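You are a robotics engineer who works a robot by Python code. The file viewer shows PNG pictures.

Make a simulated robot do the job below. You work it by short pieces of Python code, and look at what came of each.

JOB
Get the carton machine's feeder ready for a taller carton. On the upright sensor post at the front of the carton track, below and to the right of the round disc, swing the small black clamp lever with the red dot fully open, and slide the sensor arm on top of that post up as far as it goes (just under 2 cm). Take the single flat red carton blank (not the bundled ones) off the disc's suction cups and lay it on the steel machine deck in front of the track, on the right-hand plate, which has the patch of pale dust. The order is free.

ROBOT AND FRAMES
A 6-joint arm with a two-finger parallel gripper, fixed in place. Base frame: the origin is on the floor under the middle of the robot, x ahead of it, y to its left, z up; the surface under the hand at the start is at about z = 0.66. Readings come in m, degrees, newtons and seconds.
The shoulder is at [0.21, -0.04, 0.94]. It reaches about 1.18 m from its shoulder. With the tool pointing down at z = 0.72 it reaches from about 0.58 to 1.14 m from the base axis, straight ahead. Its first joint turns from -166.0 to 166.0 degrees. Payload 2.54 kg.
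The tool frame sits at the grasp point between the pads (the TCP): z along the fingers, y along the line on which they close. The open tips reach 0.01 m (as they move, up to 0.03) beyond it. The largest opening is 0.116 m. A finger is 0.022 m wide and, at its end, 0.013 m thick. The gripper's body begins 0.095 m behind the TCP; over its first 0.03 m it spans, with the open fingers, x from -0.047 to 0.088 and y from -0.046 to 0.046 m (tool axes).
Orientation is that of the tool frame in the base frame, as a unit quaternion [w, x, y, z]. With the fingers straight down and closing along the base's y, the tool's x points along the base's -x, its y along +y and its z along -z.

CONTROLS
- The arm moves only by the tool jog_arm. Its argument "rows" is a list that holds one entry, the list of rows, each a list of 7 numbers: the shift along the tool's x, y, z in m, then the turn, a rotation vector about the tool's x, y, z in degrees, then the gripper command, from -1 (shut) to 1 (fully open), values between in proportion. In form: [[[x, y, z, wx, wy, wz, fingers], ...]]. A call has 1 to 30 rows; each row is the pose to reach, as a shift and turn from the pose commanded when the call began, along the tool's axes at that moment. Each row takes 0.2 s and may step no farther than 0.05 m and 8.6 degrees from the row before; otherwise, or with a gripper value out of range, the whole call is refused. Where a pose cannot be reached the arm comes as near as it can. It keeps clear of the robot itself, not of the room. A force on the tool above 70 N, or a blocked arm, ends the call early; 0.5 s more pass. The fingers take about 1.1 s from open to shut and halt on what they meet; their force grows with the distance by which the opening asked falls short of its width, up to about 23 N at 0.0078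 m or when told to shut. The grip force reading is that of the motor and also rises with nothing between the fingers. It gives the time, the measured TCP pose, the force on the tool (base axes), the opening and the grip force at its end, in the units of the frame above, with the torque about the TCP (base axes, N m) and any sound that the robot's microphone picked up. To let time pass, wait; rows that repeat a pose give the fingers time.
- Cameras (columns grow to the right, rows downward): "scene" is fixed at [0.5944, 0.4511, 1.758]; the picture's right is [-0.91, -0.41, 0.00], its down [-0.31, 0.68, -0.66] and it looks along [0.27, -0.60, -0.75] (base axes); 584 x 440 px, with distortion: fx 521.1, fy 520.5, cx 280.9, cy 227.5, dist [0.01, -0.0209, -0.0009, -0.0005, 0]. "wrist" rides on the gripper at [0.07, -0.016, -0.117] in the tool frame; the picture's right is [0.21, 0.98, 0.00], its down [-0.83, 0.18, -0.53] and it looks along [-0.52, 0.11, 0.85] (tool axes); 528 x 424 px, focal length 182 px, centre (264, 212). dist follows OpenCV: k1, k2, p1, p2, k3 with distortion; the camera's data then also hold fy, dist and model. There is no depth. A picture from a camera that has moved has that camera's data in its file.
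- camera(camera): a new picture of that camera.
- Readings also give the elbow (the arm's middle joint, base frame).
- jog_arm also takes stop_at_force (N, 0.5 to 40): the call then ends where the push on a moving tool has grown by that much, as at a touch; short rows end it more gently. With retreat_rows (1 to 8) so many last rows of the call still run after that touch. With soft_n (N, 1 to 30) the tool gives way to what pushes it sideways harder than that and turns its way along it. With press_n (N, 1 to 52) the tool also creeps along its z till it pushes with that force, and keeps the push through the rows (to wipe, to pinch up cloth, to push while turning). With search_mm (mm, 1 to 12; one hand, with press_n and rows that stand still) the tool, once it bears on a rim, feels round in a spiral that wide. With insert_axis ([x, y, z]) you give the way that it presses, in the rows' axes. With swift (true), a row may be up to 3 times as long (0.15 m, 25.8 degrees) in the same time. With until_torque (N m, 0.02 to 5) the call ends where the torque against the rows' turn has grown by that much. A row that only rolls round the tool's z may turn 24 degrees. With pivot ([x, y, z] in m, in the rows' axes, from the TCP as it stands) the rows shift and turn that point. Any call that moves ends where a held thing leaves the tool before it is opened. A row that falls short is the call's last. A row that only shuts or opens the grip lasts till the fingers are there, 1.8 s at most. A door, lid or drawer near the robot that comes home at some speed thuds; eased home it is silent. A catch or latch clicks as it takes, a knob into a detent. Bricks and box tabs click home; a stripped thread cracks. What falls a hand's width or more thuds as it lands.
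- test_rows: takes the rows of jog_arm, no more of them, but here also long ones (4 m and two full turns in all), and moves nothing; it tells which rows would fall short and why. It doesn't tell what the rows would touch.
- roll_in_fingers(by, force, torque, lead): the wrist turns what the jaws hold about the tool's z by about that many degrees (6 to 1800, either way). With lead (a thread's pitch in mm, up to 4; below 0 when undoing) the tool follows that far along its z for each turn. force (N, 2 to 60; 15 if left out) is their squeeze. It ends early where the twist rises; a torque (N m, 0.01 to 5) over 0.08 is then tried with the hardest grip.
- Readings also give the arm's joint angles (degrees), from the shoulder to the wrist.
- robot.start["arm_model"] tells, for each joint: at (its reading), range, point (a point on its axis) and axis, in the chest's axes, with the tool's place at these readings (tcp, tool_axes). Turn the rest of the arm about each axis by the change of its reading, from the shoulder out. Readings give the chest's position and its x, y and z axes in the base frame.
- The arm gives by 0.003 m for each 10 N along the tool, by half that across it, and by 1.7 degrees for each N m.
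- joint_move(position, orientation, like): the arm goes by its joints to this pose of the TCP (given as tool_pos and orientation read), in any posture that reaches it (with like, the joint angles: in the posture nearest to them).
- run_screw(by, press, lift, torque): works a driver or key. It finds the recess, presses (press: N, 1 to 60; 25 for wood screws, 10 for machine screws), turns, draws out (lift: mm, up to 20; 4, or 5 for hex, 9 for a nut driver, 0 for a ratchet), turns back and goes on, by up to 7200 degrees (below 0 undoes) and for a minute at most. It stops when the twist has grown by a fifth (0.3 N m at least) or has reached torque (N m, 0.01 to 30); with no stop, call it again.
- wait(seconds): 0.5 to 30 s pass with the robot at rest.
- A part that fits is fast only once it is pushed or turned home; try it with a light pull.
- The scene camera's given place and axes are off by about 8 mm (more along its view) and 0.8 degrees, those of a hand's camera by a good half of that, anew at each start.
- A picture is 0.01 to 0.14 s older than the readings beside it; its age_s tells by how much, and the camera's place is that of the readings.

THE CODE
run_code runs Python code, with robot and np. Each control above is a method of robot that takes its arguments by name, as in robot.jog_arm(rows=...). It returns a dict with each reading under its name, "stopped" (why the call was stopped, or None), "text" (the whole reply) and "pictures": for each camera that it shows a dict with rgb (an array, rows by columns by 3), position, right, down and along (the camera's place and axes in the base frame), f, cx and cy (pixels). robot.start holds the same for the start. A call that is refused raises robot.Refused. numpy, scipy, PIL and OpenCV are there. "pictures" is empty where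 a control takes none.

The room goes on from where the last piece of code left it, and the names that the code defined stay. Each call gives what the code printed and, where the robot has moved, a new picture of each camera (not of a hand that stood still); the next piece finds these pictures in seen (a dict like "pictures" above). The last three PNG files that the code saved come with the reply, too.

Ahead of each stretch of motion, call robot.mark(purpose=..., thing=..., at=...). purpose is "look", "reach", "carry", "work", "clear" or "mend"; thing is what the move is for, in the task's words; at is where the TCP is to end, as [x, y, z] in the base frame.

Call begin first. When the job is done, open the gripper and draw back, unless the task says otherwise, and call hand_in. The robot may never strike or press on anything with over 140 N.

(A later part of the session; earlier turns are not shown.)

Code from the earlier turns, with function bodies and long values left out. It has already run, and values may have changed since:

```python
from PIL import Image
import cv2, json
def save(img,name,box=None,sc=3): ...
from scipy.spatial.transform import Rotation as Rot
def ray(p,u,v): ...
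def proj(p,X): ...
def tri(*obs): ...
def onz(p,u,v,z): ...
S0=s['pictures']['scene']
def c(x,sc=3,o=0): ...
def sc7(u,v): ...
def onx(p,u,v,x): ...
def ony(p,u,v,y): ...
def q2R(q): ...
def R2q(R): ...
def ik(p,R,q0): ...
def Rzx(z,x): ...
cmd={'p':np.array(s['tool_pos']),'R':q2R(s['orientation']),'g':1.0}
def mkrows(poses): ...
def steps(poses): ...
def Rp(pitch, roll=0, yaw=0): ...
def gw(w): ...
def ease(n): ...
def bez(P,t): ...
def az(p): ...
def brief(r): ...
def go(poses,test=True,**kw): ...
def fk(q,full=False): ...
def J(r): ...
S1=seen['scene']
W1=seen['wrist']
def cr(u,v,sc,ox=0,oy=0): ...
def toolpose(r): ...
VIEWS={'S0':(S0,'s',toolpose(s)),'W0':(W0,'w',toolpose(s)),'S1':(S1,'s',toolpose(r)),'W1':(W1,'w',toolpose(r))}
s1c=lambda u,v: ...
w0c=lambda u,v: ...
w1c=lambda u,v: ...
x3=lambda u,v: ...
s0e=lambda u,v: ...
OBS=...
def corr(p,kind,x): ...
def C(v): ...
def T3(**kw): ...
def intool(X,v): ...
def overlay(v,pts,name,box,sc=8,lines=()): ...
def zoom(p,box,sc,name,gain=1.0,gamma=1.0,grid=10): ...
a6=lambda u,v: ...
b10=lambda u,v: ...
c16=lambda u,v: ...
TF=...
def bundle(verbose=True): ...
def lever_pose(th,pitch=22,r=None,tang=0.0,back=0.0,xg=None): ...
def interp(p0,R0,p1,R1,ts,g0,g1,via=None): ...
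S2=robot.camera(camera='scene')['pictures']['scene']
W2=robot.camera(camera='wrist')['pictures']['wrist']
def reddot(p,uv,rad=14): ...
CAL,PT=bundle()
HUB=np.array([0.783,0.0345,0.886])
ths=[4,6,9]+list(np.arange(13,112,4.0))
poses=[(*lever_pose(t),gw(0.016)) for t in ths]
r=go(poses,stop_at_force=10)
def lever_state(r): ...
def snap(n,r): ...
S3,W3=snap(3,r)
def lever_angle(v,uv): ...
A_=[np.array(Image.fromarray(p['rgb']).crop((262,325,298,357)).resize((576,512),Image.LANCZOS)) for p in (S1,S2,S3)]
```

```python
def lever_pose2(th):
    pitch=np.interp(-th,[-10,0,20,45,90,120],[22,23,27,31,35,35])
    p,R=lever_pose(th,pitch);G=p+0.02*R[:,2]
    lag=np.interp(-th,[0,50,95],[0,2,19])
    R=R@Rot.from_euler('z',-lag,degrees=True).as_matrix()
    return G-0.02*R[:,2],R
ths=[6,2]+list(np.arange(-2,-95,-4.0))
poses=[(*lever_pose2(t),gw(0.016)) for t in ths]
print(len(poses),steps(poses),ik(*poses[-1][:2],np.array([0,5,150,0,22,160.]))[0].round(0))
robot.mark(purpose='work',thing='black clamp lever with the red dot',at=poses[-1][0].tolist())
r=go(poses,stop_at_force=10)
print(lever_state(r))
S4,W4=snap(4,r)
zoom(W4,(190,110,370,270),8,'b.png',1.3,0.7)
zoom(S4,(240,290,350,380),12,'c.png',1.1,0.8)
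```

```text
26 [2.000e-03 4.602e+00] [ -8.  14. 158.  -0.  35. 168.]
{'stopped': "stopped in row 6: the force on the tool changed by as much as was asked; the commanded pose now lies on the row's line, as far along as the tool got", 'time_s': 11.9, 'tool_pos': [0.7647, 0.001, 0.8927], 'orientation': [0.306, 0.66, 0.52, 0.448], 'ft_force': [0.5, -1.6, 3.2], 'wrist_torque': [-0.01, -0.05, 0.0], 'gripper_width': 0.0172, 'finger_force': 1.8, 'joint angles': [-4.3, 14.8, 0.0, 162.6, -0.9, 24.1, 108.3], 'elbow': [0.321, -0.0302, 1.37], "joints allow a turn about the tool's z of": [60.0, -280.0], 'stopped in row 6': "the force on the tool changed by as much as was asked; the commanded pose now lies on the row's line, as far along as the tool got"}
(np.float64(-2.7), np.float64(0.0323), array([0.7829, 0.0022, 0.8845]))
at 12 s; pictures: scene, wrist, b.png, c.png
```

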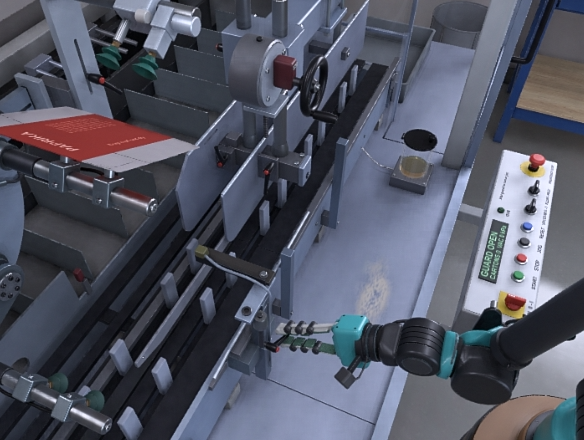

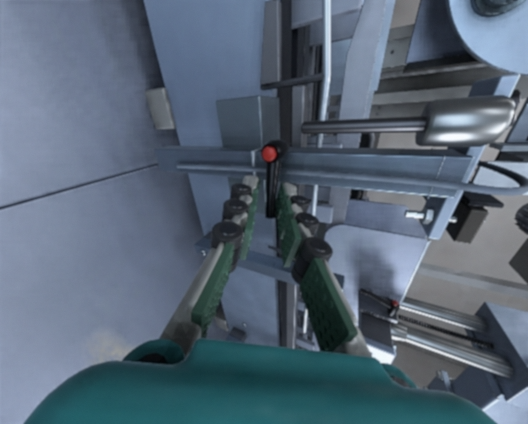

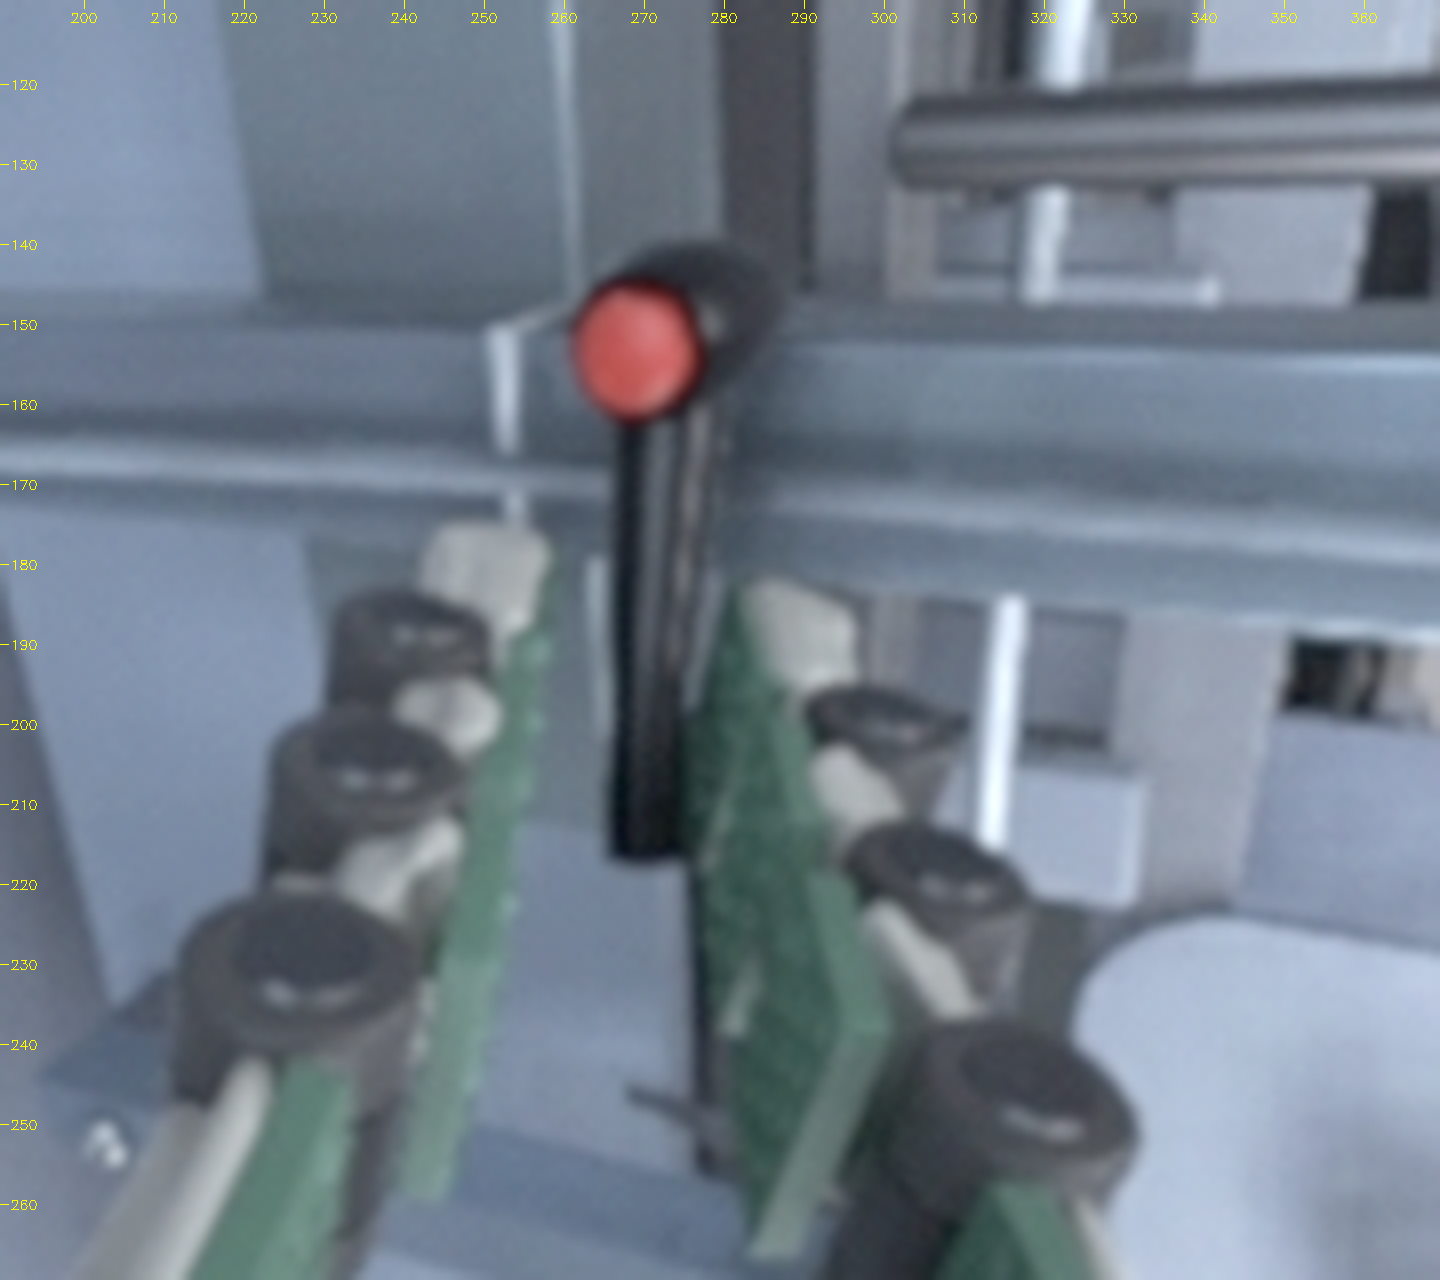

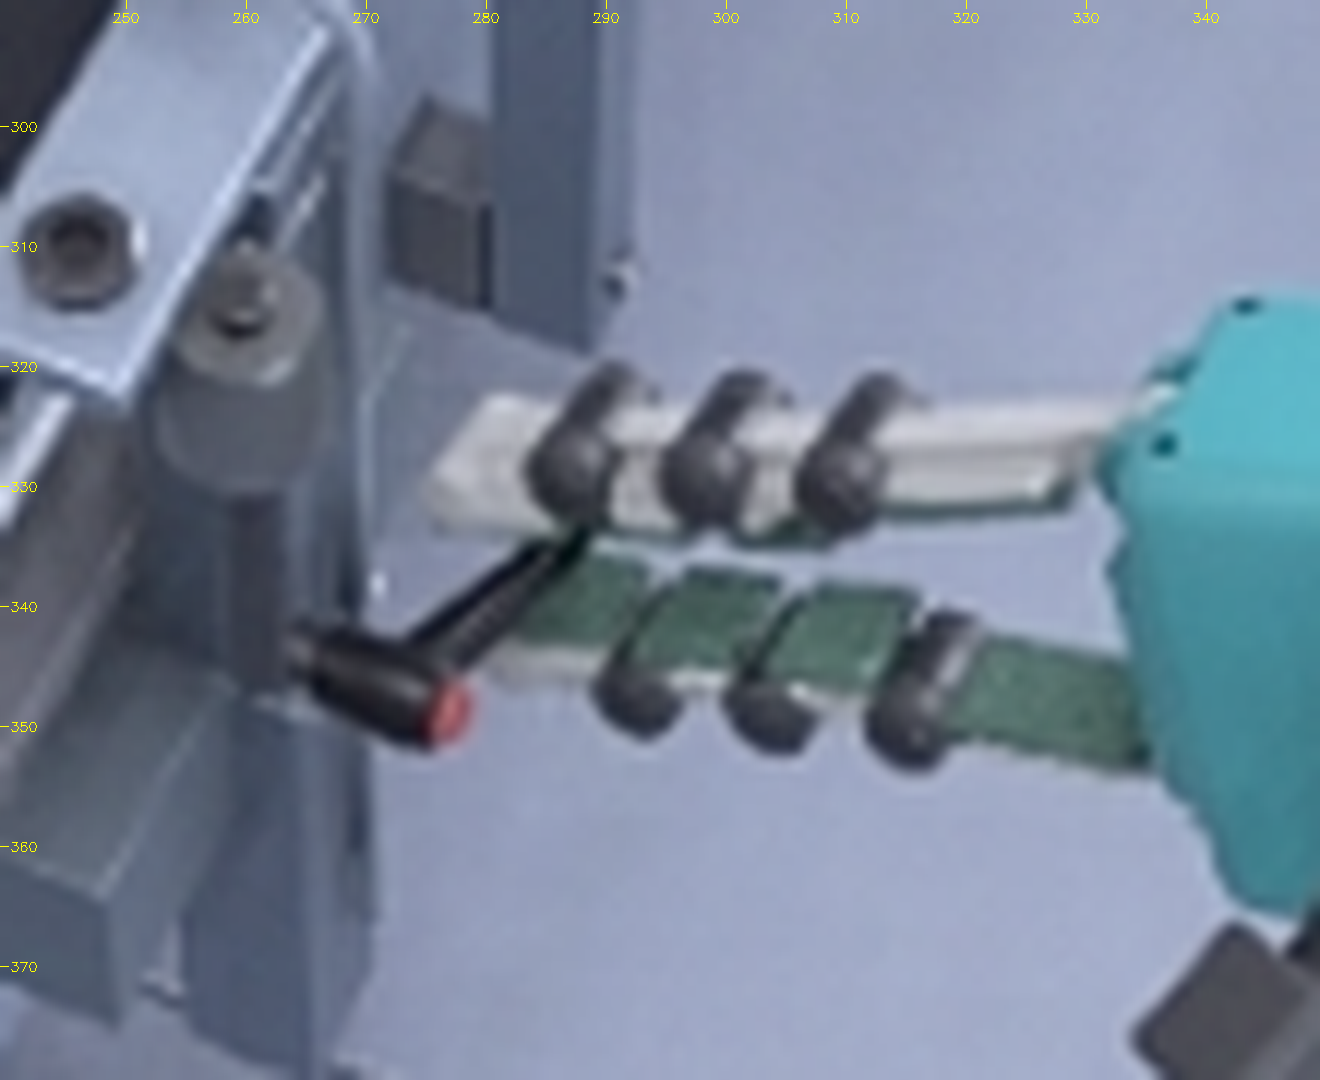

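```python
for v,uv,d in (('W2',(264.5,218.5),(273,157)),('W3',(258.3,215.3),(275,154)),('W4',(270.3,216.7),(269,153))):
    dd=np.array(reddot(VIEWS[v][0],d))-proj(C(v),PT['dot'])
    print(v,dd.round(1),lever_angle(v,np.array(uv)-dd))
for p in (S0,S1,S2,S3,S4):
    g=p['rgb'].astype(float)[...,2]
    print([round(float(np.clip((g[333:349,u]-25)/(g[337,272]-25),0,1)[:9].sum()),2) for u in (274,275,276,277,278)])
```

```text
W2 [0.4 0.1] (np.float64(3.2), np.float64(0.0485))
W3 [ 2.2 -0.4] (np.float64(2.4), np.float64(0.0496))
W4 [-0.1 -0.7] (np.float64(2.3), np.float64(0.0488))
[8.96, 8.61, 7.92, 7.22, 6.76]
[8.95, 8.59, 7.9, 7.22, 6.73]
[8.68, 8.04, 7.46, 6.92, 6.37]
[8.67, 8.26, 7.34, 6.69, 6.32]
[8.8, 8.4, 7.37, 6.74, 6.36]
at 12 s; pictures: none, as the robot has not moved
```

```python
ths=list(np.arange(-3,114,4.0))
poses=[(*lever_pose(t,np.interp(t,[-3,20],[24,22])),gw(0.014)) for t in ths]
print(len(poses),steps(poses))
robot.mark(purpose='work',thing='black clamp lever with the red dot',at=lever_pose(90)[0].tolist())
r=go(poses,stop_at_force=24)
print(lever_state(r))
S5,W5=snap(5,r)
zoom(W5,(190,110,370,270),8,'b.png',1.3,0.7)
zoom(S5,(240,290,350,380),12,'c.png',1.1,0.8)
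```

```text
30 [2.000e-03 5.307e+00]
{'stopped': "stopped in row 8: the force on the tool changed by as much as was asked; the commanded pose now lies on the row's line, as far along as the tool got", 'time_s': 14.1, 'tool_pos': [0.7627, 0.0023, 0.8972], 'orientation': [0.403, 0.524, 0.649, 0.378], 'ft_force': [-1.7, 0.6, -10.7], 'wrist_torque': [0.12, 0.1, -0.04], 'gripper_width': 0.0167, 'finger_force': 4.7, 'joint angles': [-4.4, 14.3, 0.0, 162.7, -0.5, 22.9, 82.5], 'elbow': [0.3174, -0.0317, 1.3729], "joints allow a turn about the tool's z of": [90.0, -250.0], 'stopped in row 8': "the force on the tool changed by as much as was asked; the commanded pose now lies on the row's line, as far along as the tool got"}
(np.float64(6.3), np.float64(0.031), array([0.7811, 0.0037, 0.8894]))
at 14 s; pictures: scene, wrist, b.png, c.png
```

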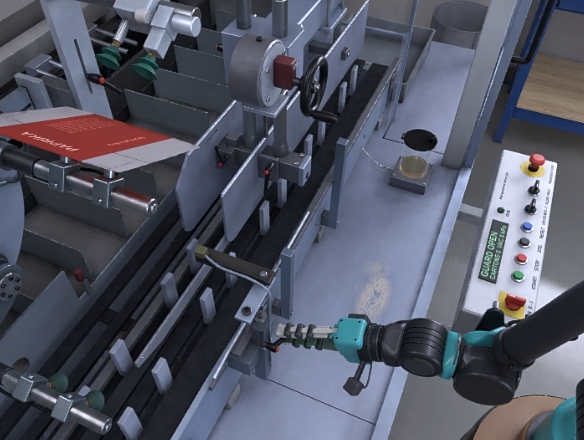

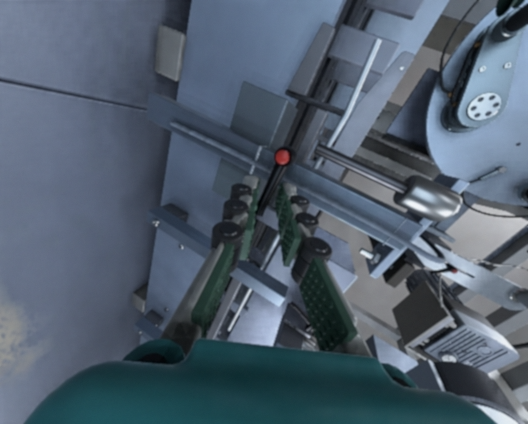

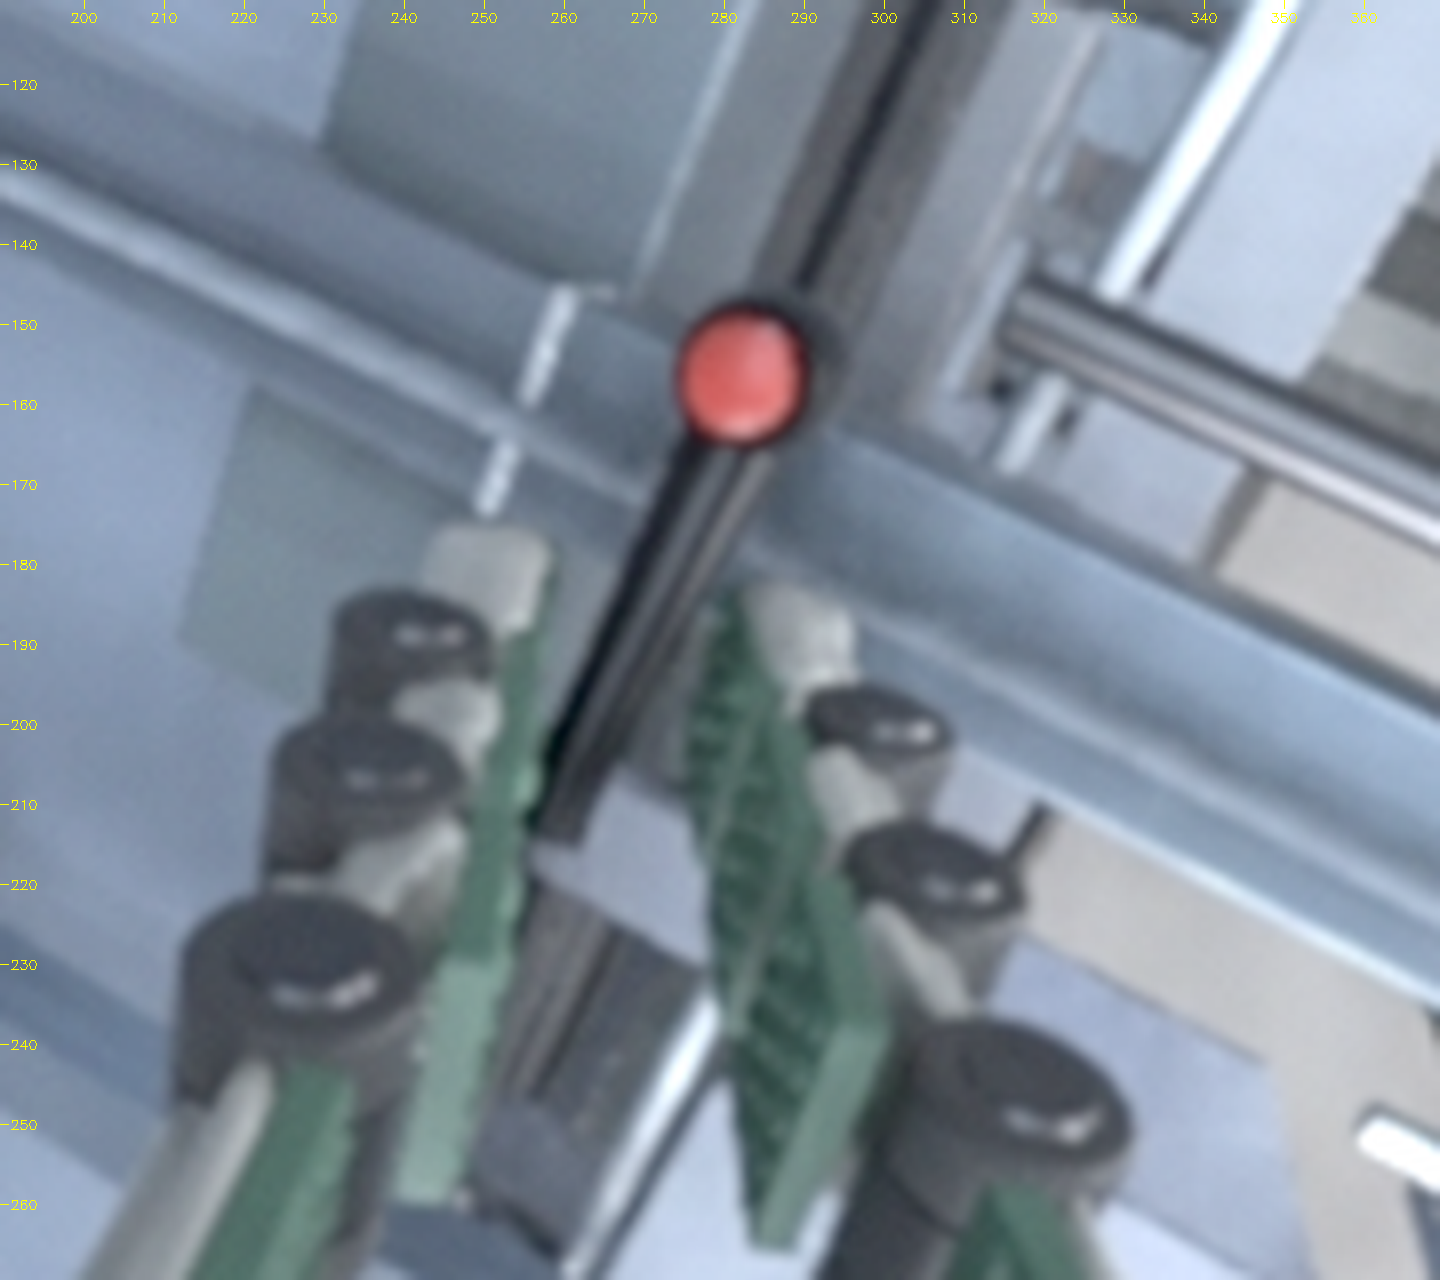

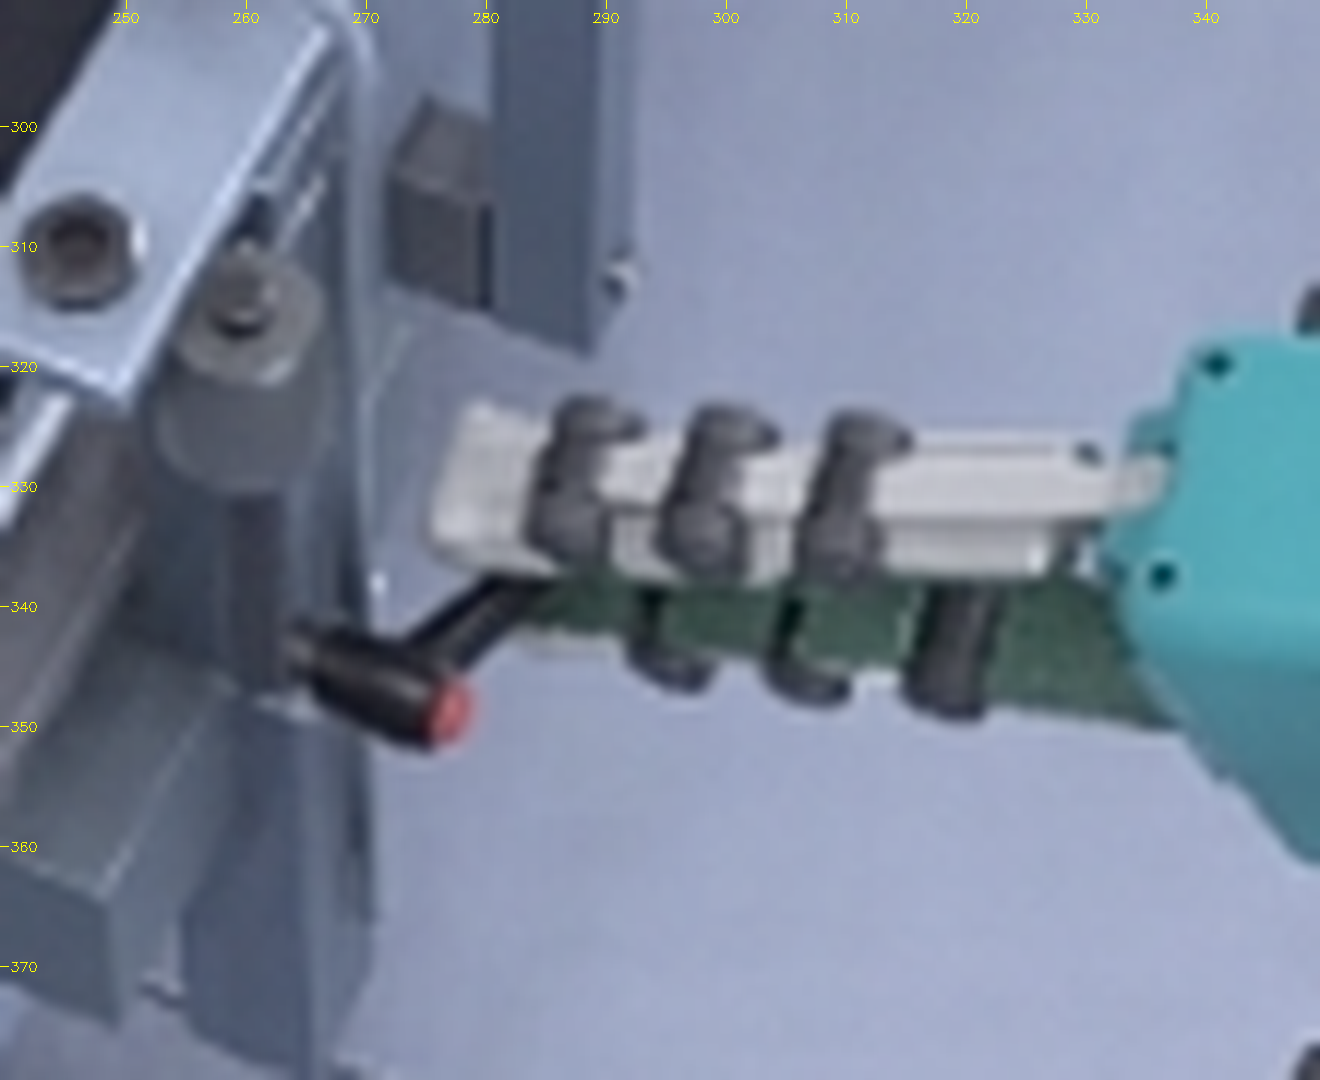

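```python
robot.mark(purpose='work',thing='black clamp lever with the red dot',at=lever_pose2(-90)[0].tolist())
r=go([(*lever_pose2(t),gw(0.016)) for t in (11,6,2)])
print('offset',(np.array(r['tool_pos'])-cmd['p']).round(4),np.degrees(Rot.from_matrix(cmd['R'].T@q2R(r['orientation'])).as_rotvec()).round(2),lever_state(r))
cmd['p'],cmd['R']=toolpose(r)
ths=list(np.arange(-2,-95,-4.0))
poses=[(*lever_pose2(t),gw(0.016)) for t in ths]
r=go(poses,stop_at_force=24)
print(lever_state(r))
S6,W6=snap(6,r)
zoom(W6,(190,110,370,270),8,'b.png',1.3,0.7)
zoom(S6,(240,290,350,380),12,'c.png',1.1,0.8)
```

```text
{'stopped': None, 'time_s': 15.4, 'tool_pos': [0.7635, -0.0012, 0.8986], 'orientation': [0.35, 0.606, 0.569, 0.433], 'ft_force': [0.2, -0.4, 0.3], 'wrist_torque': [-0.01, 0.02, -0.01], 'gripper_width': 0.0163, 'finger_force': 0.7, 'joint angles': [-3.9, 15.0, 0.0, 163.5, 1.0, 22.2, 96.7], 'elbow': [0.3245, -0.0309, 1.3686], "joints allow a turn about the tool's z of": [70.0, -270.0]}
offset [-0.0001 -0.0014  0.0037] [-0.41  0.13 -0.1 ] (np.float64(8.3), np.float64(0.0347), array([7.819e-01, 2.000e-04, 8.910e-01]))
{'stopped': "stopped in row 6: the force on the tool changed by as much as was asked; the commanded pose now lies on the row's line, as far along as the tool got", 'time_s': 17.1, 'tool_pos': [0.766, 0.0013, 0.8922], 'orientation': [0.289, 0.676, 0.503, 0.454], 'ft_force': [-0.5, -1.6, 6.8], 'wrist_torque': [-0.06, -0.08, -0.02], 'gripper_width': 0.0177, 'finger_force': 2.4, 'joint angles': [-4.5, 14.2, 0.0, 161.7, -0.7, 24.8, 111.7], 'elbow': [0.319, -0.0319, 1.3726], "joints allow a turn about the tool's z of": [60.0, -280.0], 'stopped in row 6': "the force on the tool changed by as much as was asked; the commanded pose now lies on the row's line, as far along as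 the tool got"}
(np.float64(-4.0), np.float64(0.032), array([0.7841, 0.0026, 0.8838]))
at 17 s; pictures: scene, wrist, b.png, c.png
```

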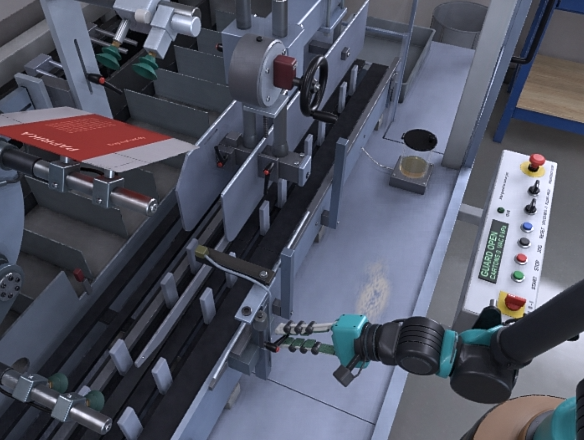

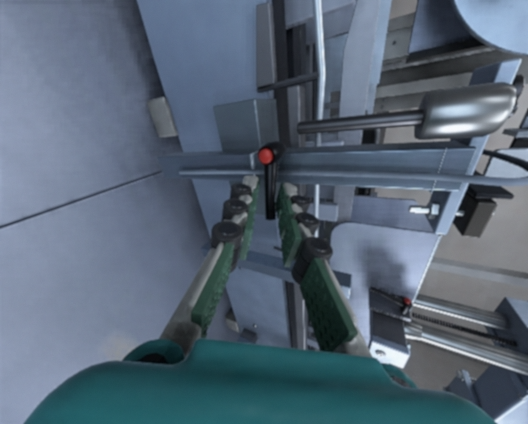

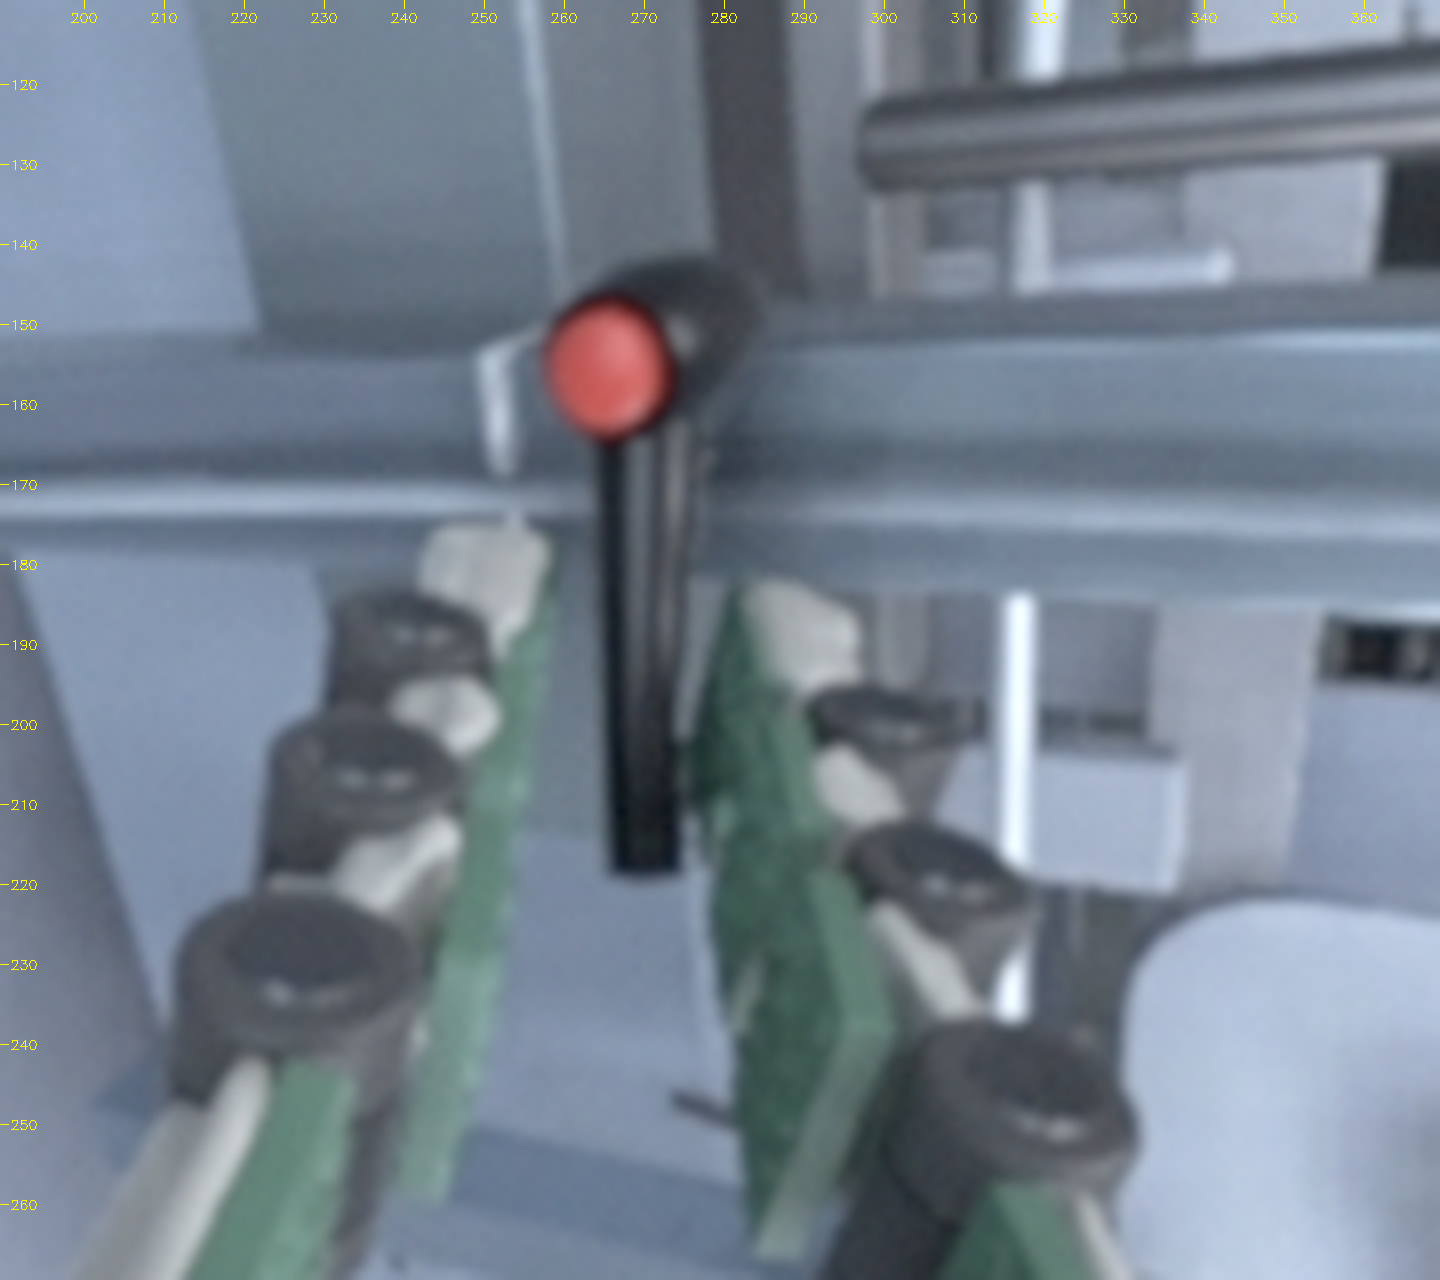

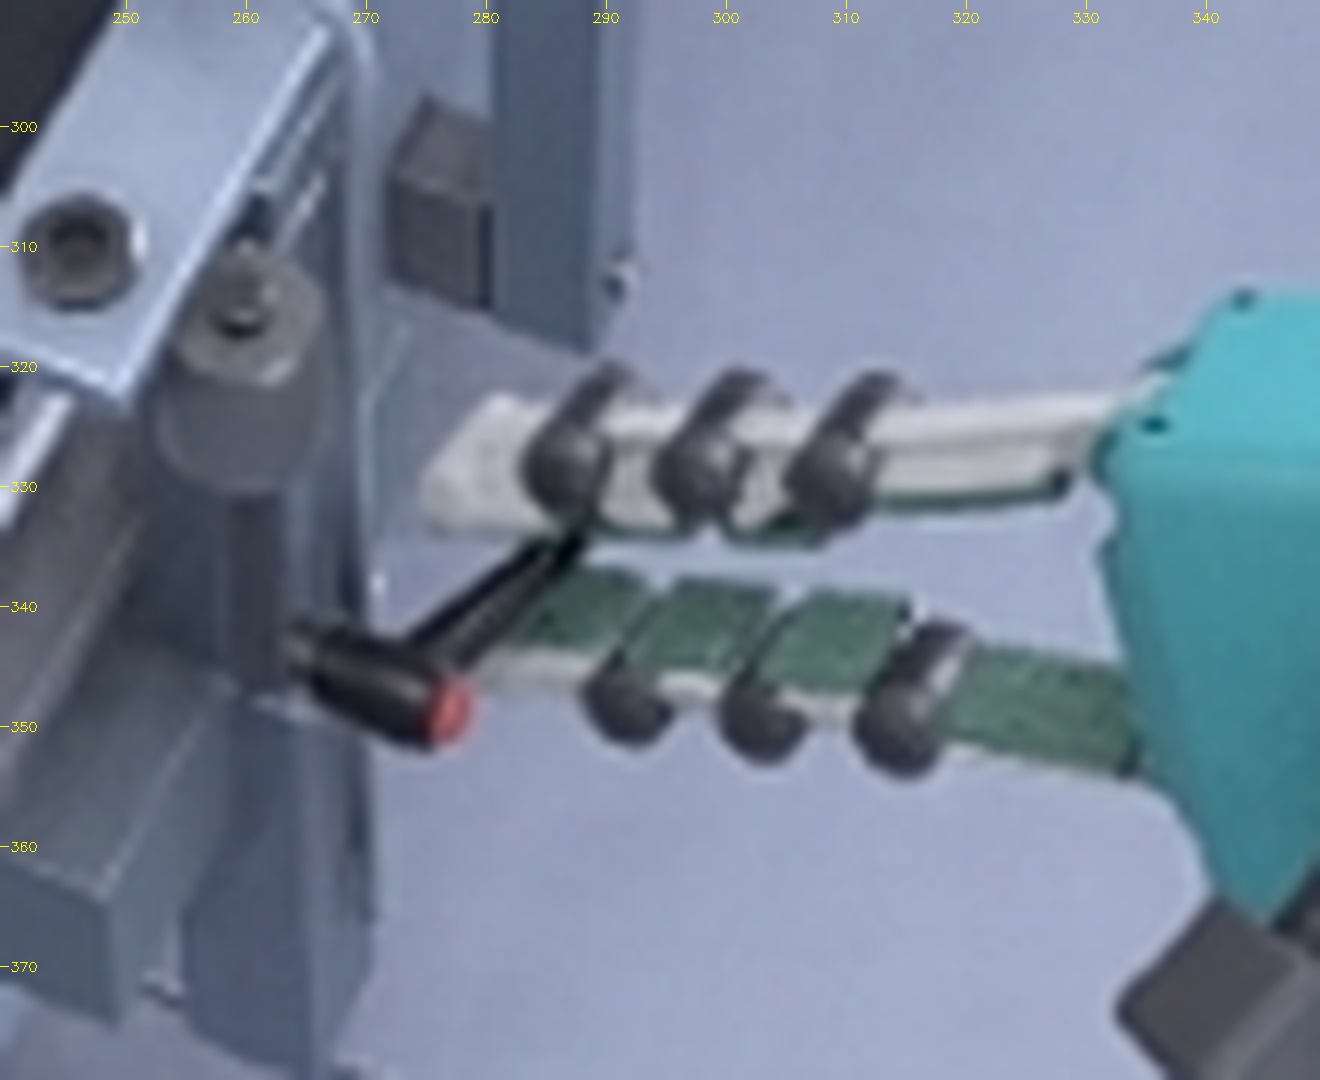

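```python
def Cfix(v,d0):
    p=C(v);uv=reddot(p,d0);o,d=ray(p,*uv);e=PT['dot']-o;p['position']=o+(e-d*(e@d));return p
def rect(p,xf,y0,y1,z0,z1,res=0.0001):
    ys=np.arange(y0,y1,-res);zs=np.arange(z0,z1,-res);Y,Z=np.meshgrid(ys,zs);X=xf(Y,Z)
    D=np.stack([X,Y,Z],-1)-p['position'];u=p['cx']+p['f']*(D@p['right'])/(D@p['along']);v=p['cy']+p['f']*(D@p['down'])/(D@p['along'])
    return cv2.remap(p['rgb'],u.astype('f4'),v.astype('f4'),cv2.INTER_CUBIC)
xf=lambda Y,Z:np.interp(np.hypot(Y-HUB[1],Z-HUB[2]),[0,0.036,0.048],[0.792,0.778,0.7756])
ims=[]
for v,d0 in (('W2',(273,157)),('W3',(275,154)),('W4',(269,153)),('W5',(282,157)),('W6',(266,156))):
    im=rect(Cfix(v,d0),xf,0.05,-0.025,0.900,0.875);im=(np.clip(im/255*1.4,0,1)**0.7*255).astype('u1')
    cv2.line(im,(0,140),(750,140),(255,255,0),1);cv2.putText(im,v,(5,20),0,.7,(255,255,0),2);ims.append(im)
Image.fromarray(np.vstack(ims)).save('a.png')
sc=[robot.camera(camera='scene')['pictures']['scene']['rgb'].astype(float) for _ in range(4)]
zoom({'rgb':((S0['rgb'].astype(float)+S1['rgb'])/2).astype('u1')},(255,320,300,360),24,'b.png',1.6,0.6)
```

```text
at 17 s; pictures: a.png, b.png
```

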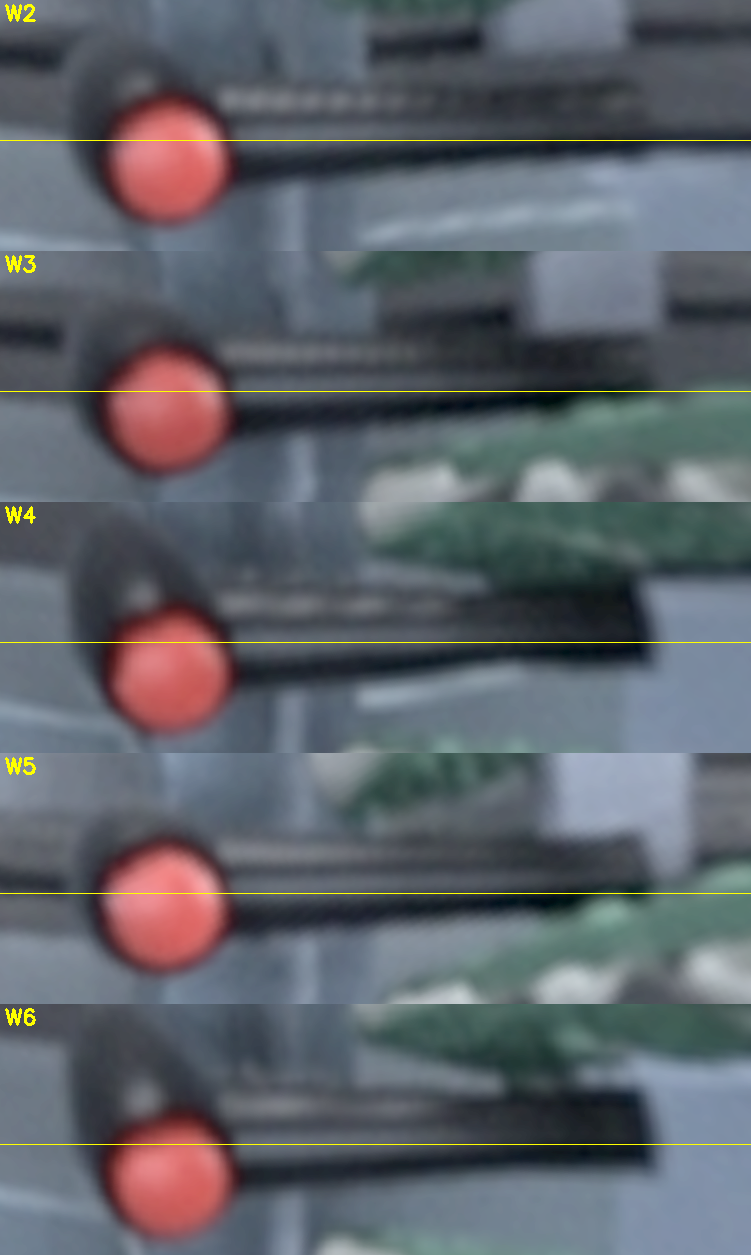

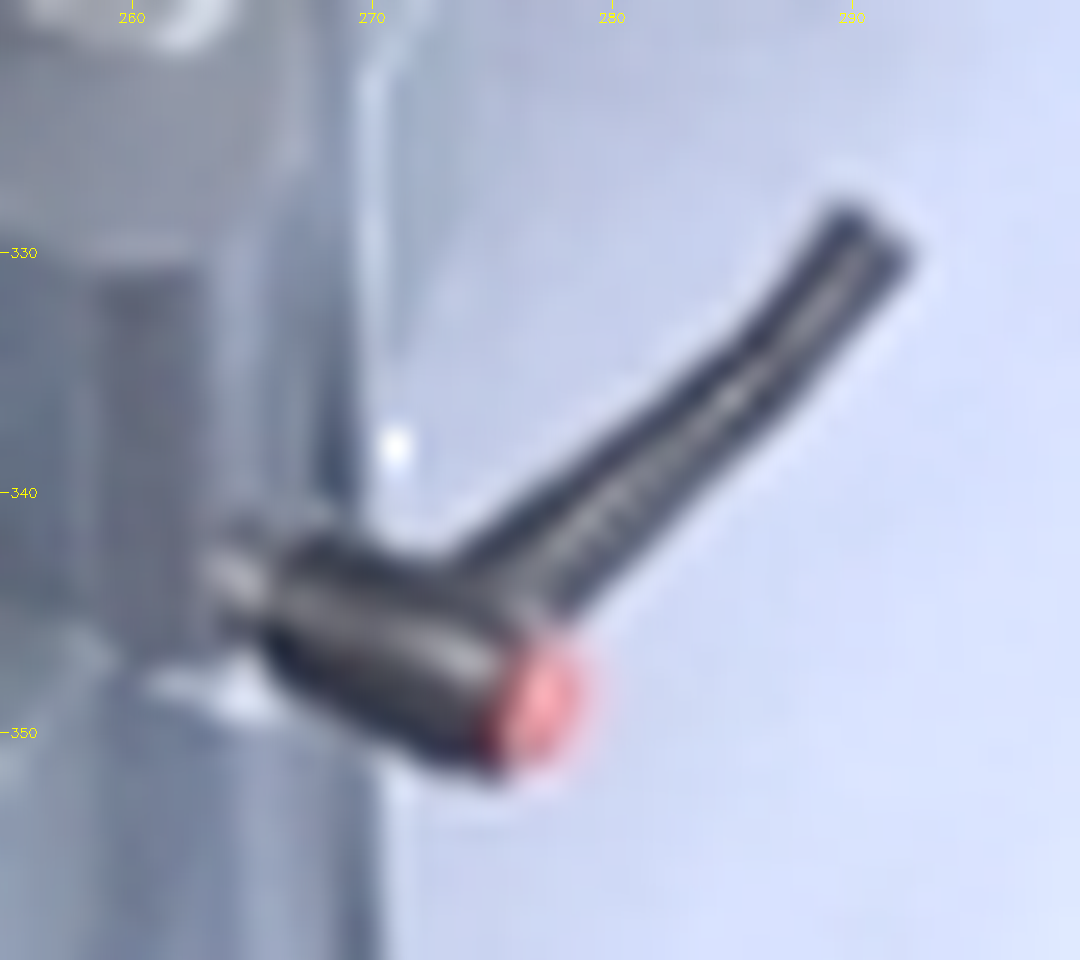

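```python
def resync(r,k=0.00033):
    tp,tR=toolpose(r);cmd['p']=tp-k*np.array(r['ft_force']);cmd['R']=tR
resync(r);RG=0.034
ths=list(np.arange(-7,110,4.0))
poses=[(*lever_pose(t,np.interp(t,[-7,20],[24.5,22])),gw(0.013)) for t in ths]
print(len(poses),steps(poses))
robot.mark(purpose='work',thing='black clamp lever with the red dot',at=lever_pose(90)[0].tolist())
r=go(poses,stop_at_force=40)
print(lever_state(r))
S7,W7=snap(7,r)
zoom(W7,(190,110,370,270),8,'b.png',1.3,0.7)
zoom(S7,(240,290,350,380),12,'c.png',1.1,0.8)
```

```text
30 [3.000e-03 5.312e+00]
{'stopped': "stopped in row 10: the force on the tool changed by as much as was asked; the commanded pose now lies on the row's line, as far along as the tool got", 'time_s': 19.6, 'tool_pos': [0.7612, 0.0017, 0.8958], 'orientation': [0.41, 0.504, 0.67, 0.36], 'ft_force': [-3.8, -0.2, -9.3], 'wrist_torque': [0.21, 0.17, -0.04], 'gripper_width': 0.0168, 'finger_force': 7.9, 'joint angles': [-4.4, 13.6, 0.0, 161.7, -0.3, 23.8, 78.7], 'elbow': [0.3163, -0.0321, 1.3736], "joints allow a turn about the tool's z of": [90.0, -250.0], 'stopped in row 10': "the force on the tool changed by as much as was asked; the commanded pose now lies on the row's line, as far along as the tool got"}
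(np.float64(3.1), np.float64(0.0315), array([0.7794, 0.0031, 0.8877]))
at 20 s; pictures: scene, wrist, b.png, c.png
```

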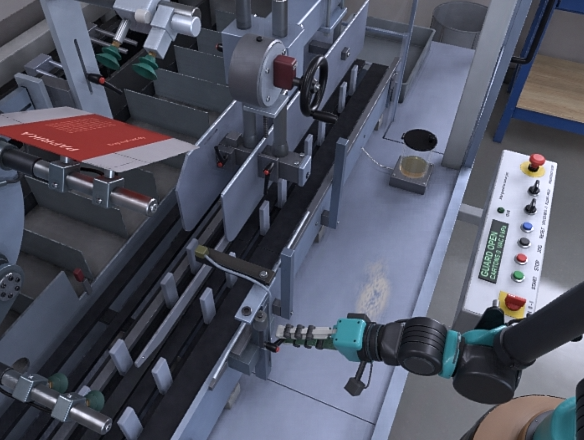

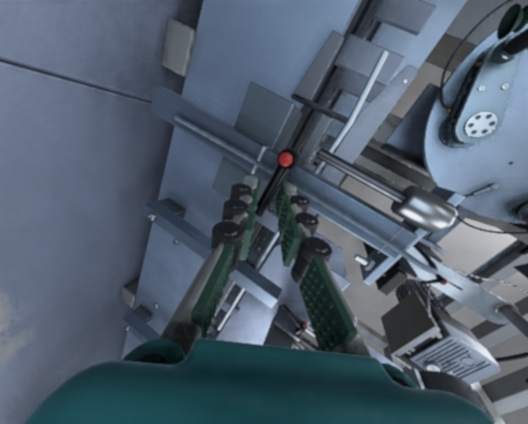

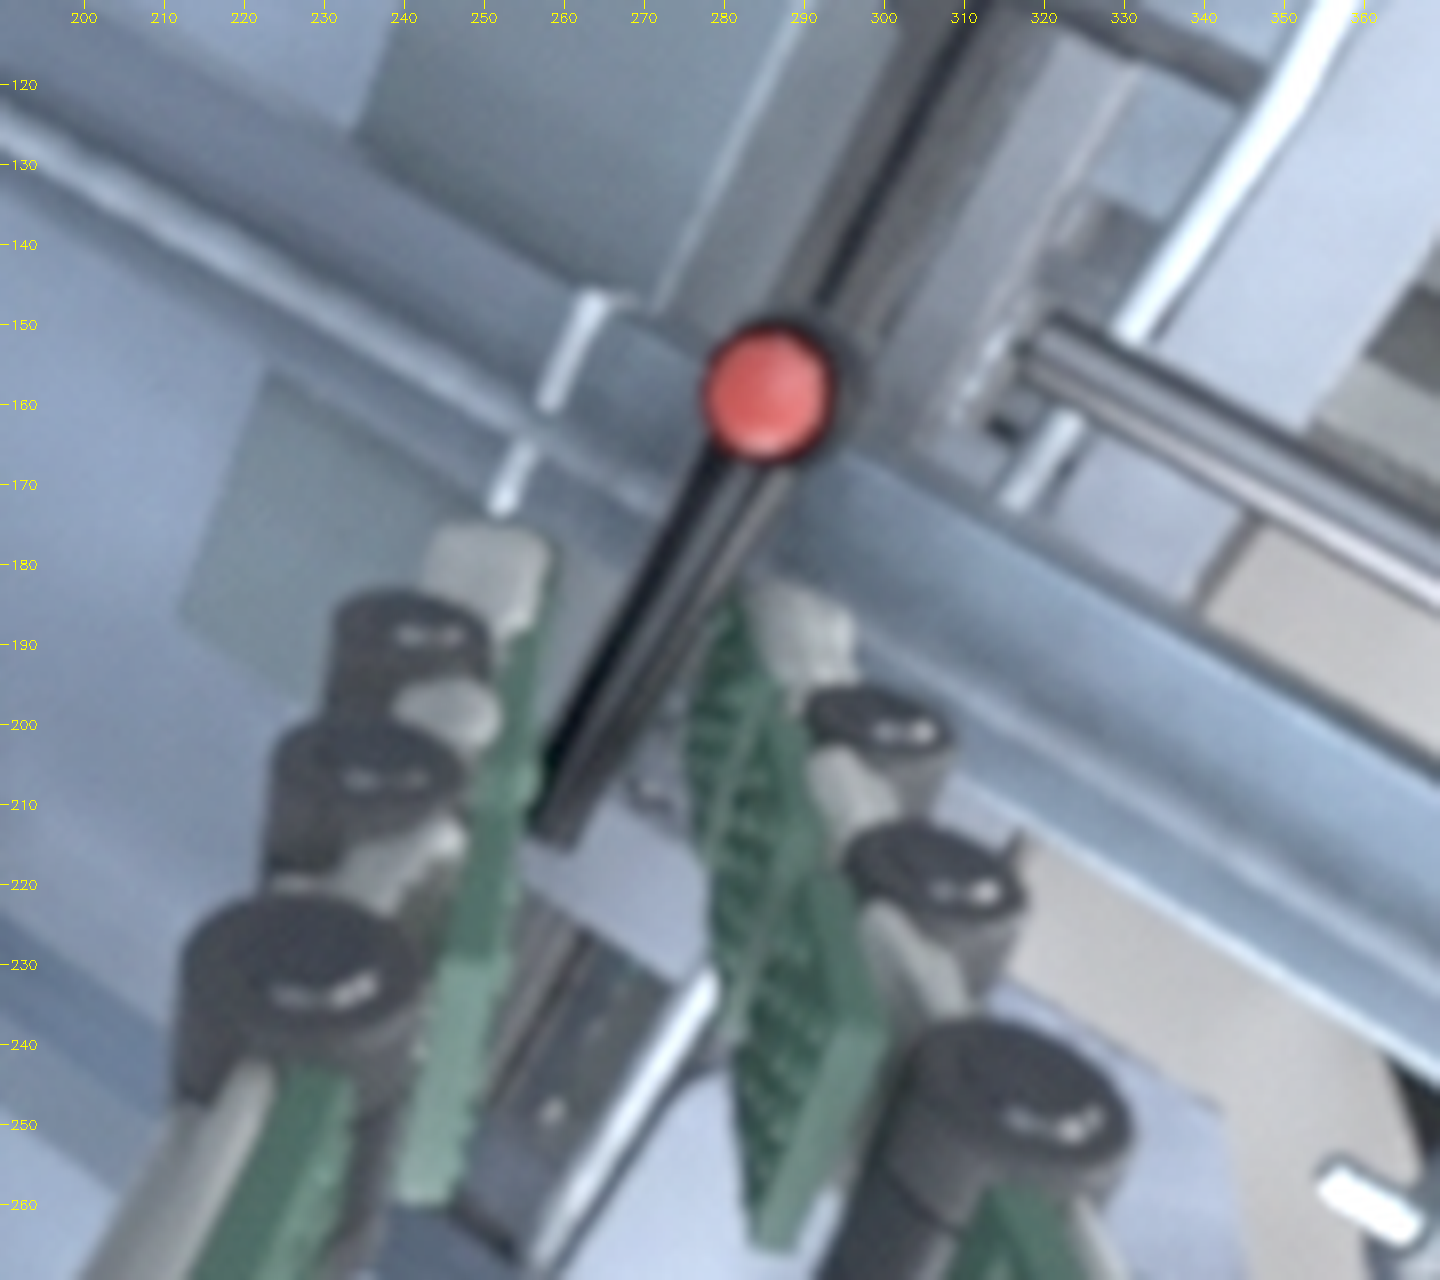

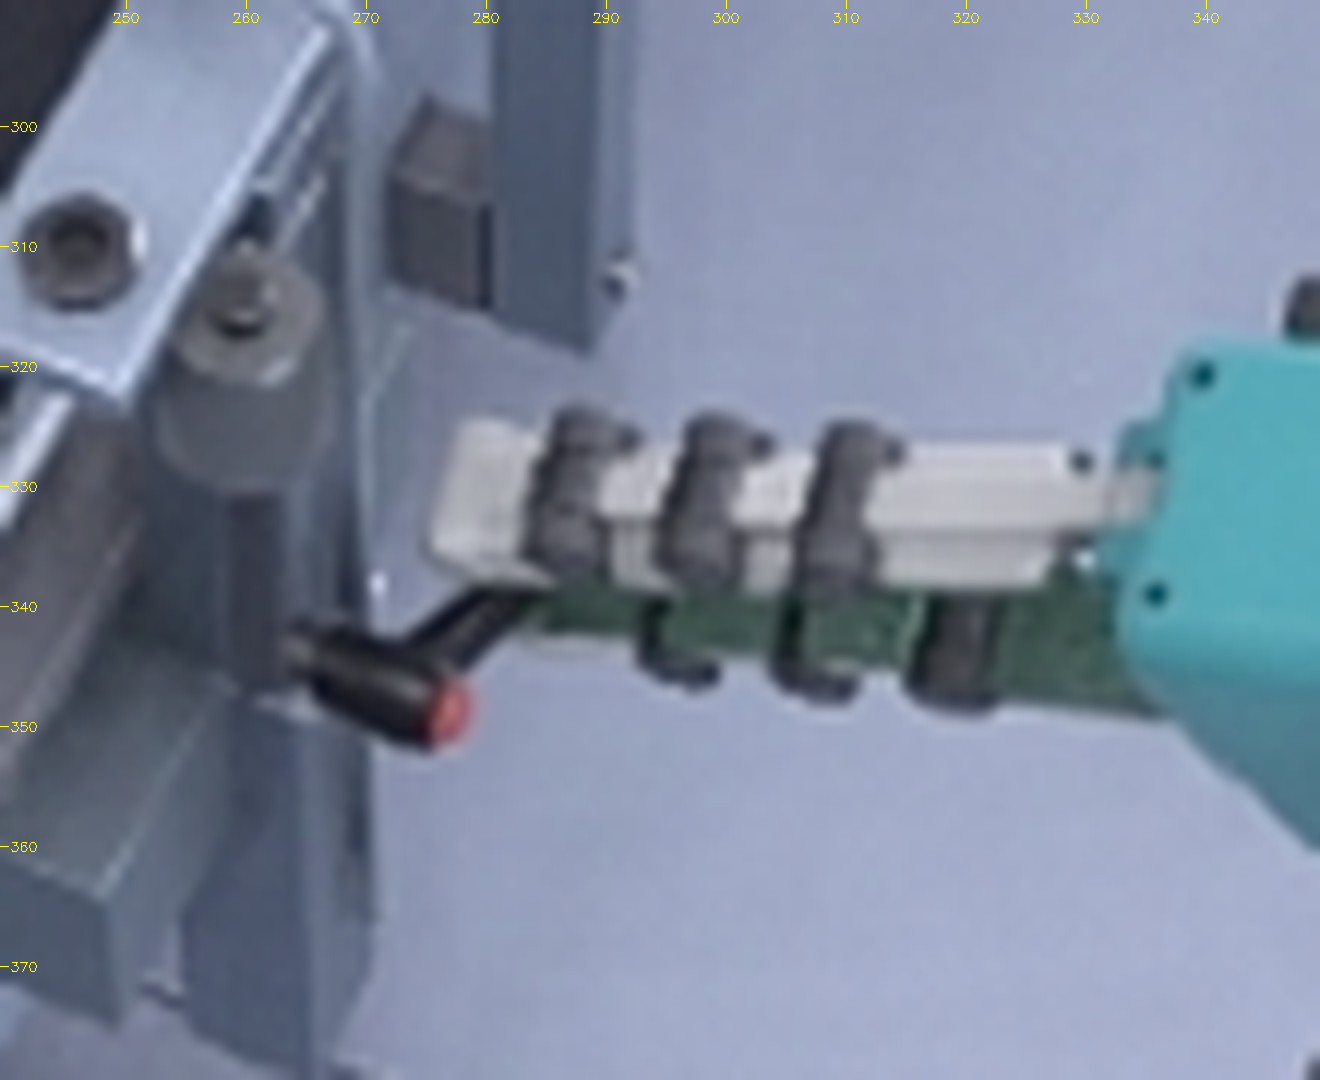

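```python
resync(r)
robot.mark(purpose='work',thing='black clamp lever with the red dot',at=lever_pose(3)[0].tolist())
r=go([(*lever_pose(t),g) for t,g in ((15,gw(0.016)),(9,gw(0.016)),(3,gw(0.016)),(3,-1),(3,-1))])
print('offset',(np.array(r['tool_pos'])-cmd['p']).round(4),lever_state(r))
S8,W8=snap(8,r)
zoom(W8,(190,110,370,270),8,'b.png',1.3,0.7)
```

```text
{'stopped': None, 'time_s': 21.2, 'tool_pos': [0.762, 0.0, 0.8947], 'orientation': [0.36, 0.598, 0.573, 0.429], 'ft_force': [-3.2, 1.1, -2.8], 'mean force': [-3.77, 0.72, -2.86], 'wrist_torque': [0.02, 0.09, -0.01], 'gripper_width': 0.0104, 'finger_force': 23.0, 'joint angles': [-4.3, 15.8, 0.0, 164.7, -1.2, 21.8, 97.5], 'elbow': [0.3294, -0.0329, 1.3687], "joints allow a turn about the tool's z of": [70.0, -270.0]}
offset [-0.0015  0.0008 -0.0006] (np.float64(2.2), np.float64(0.0333), array([0.7805, 0.0012, 0.8873]))
at 21 s; pictures: scene, wrist, b.png
```

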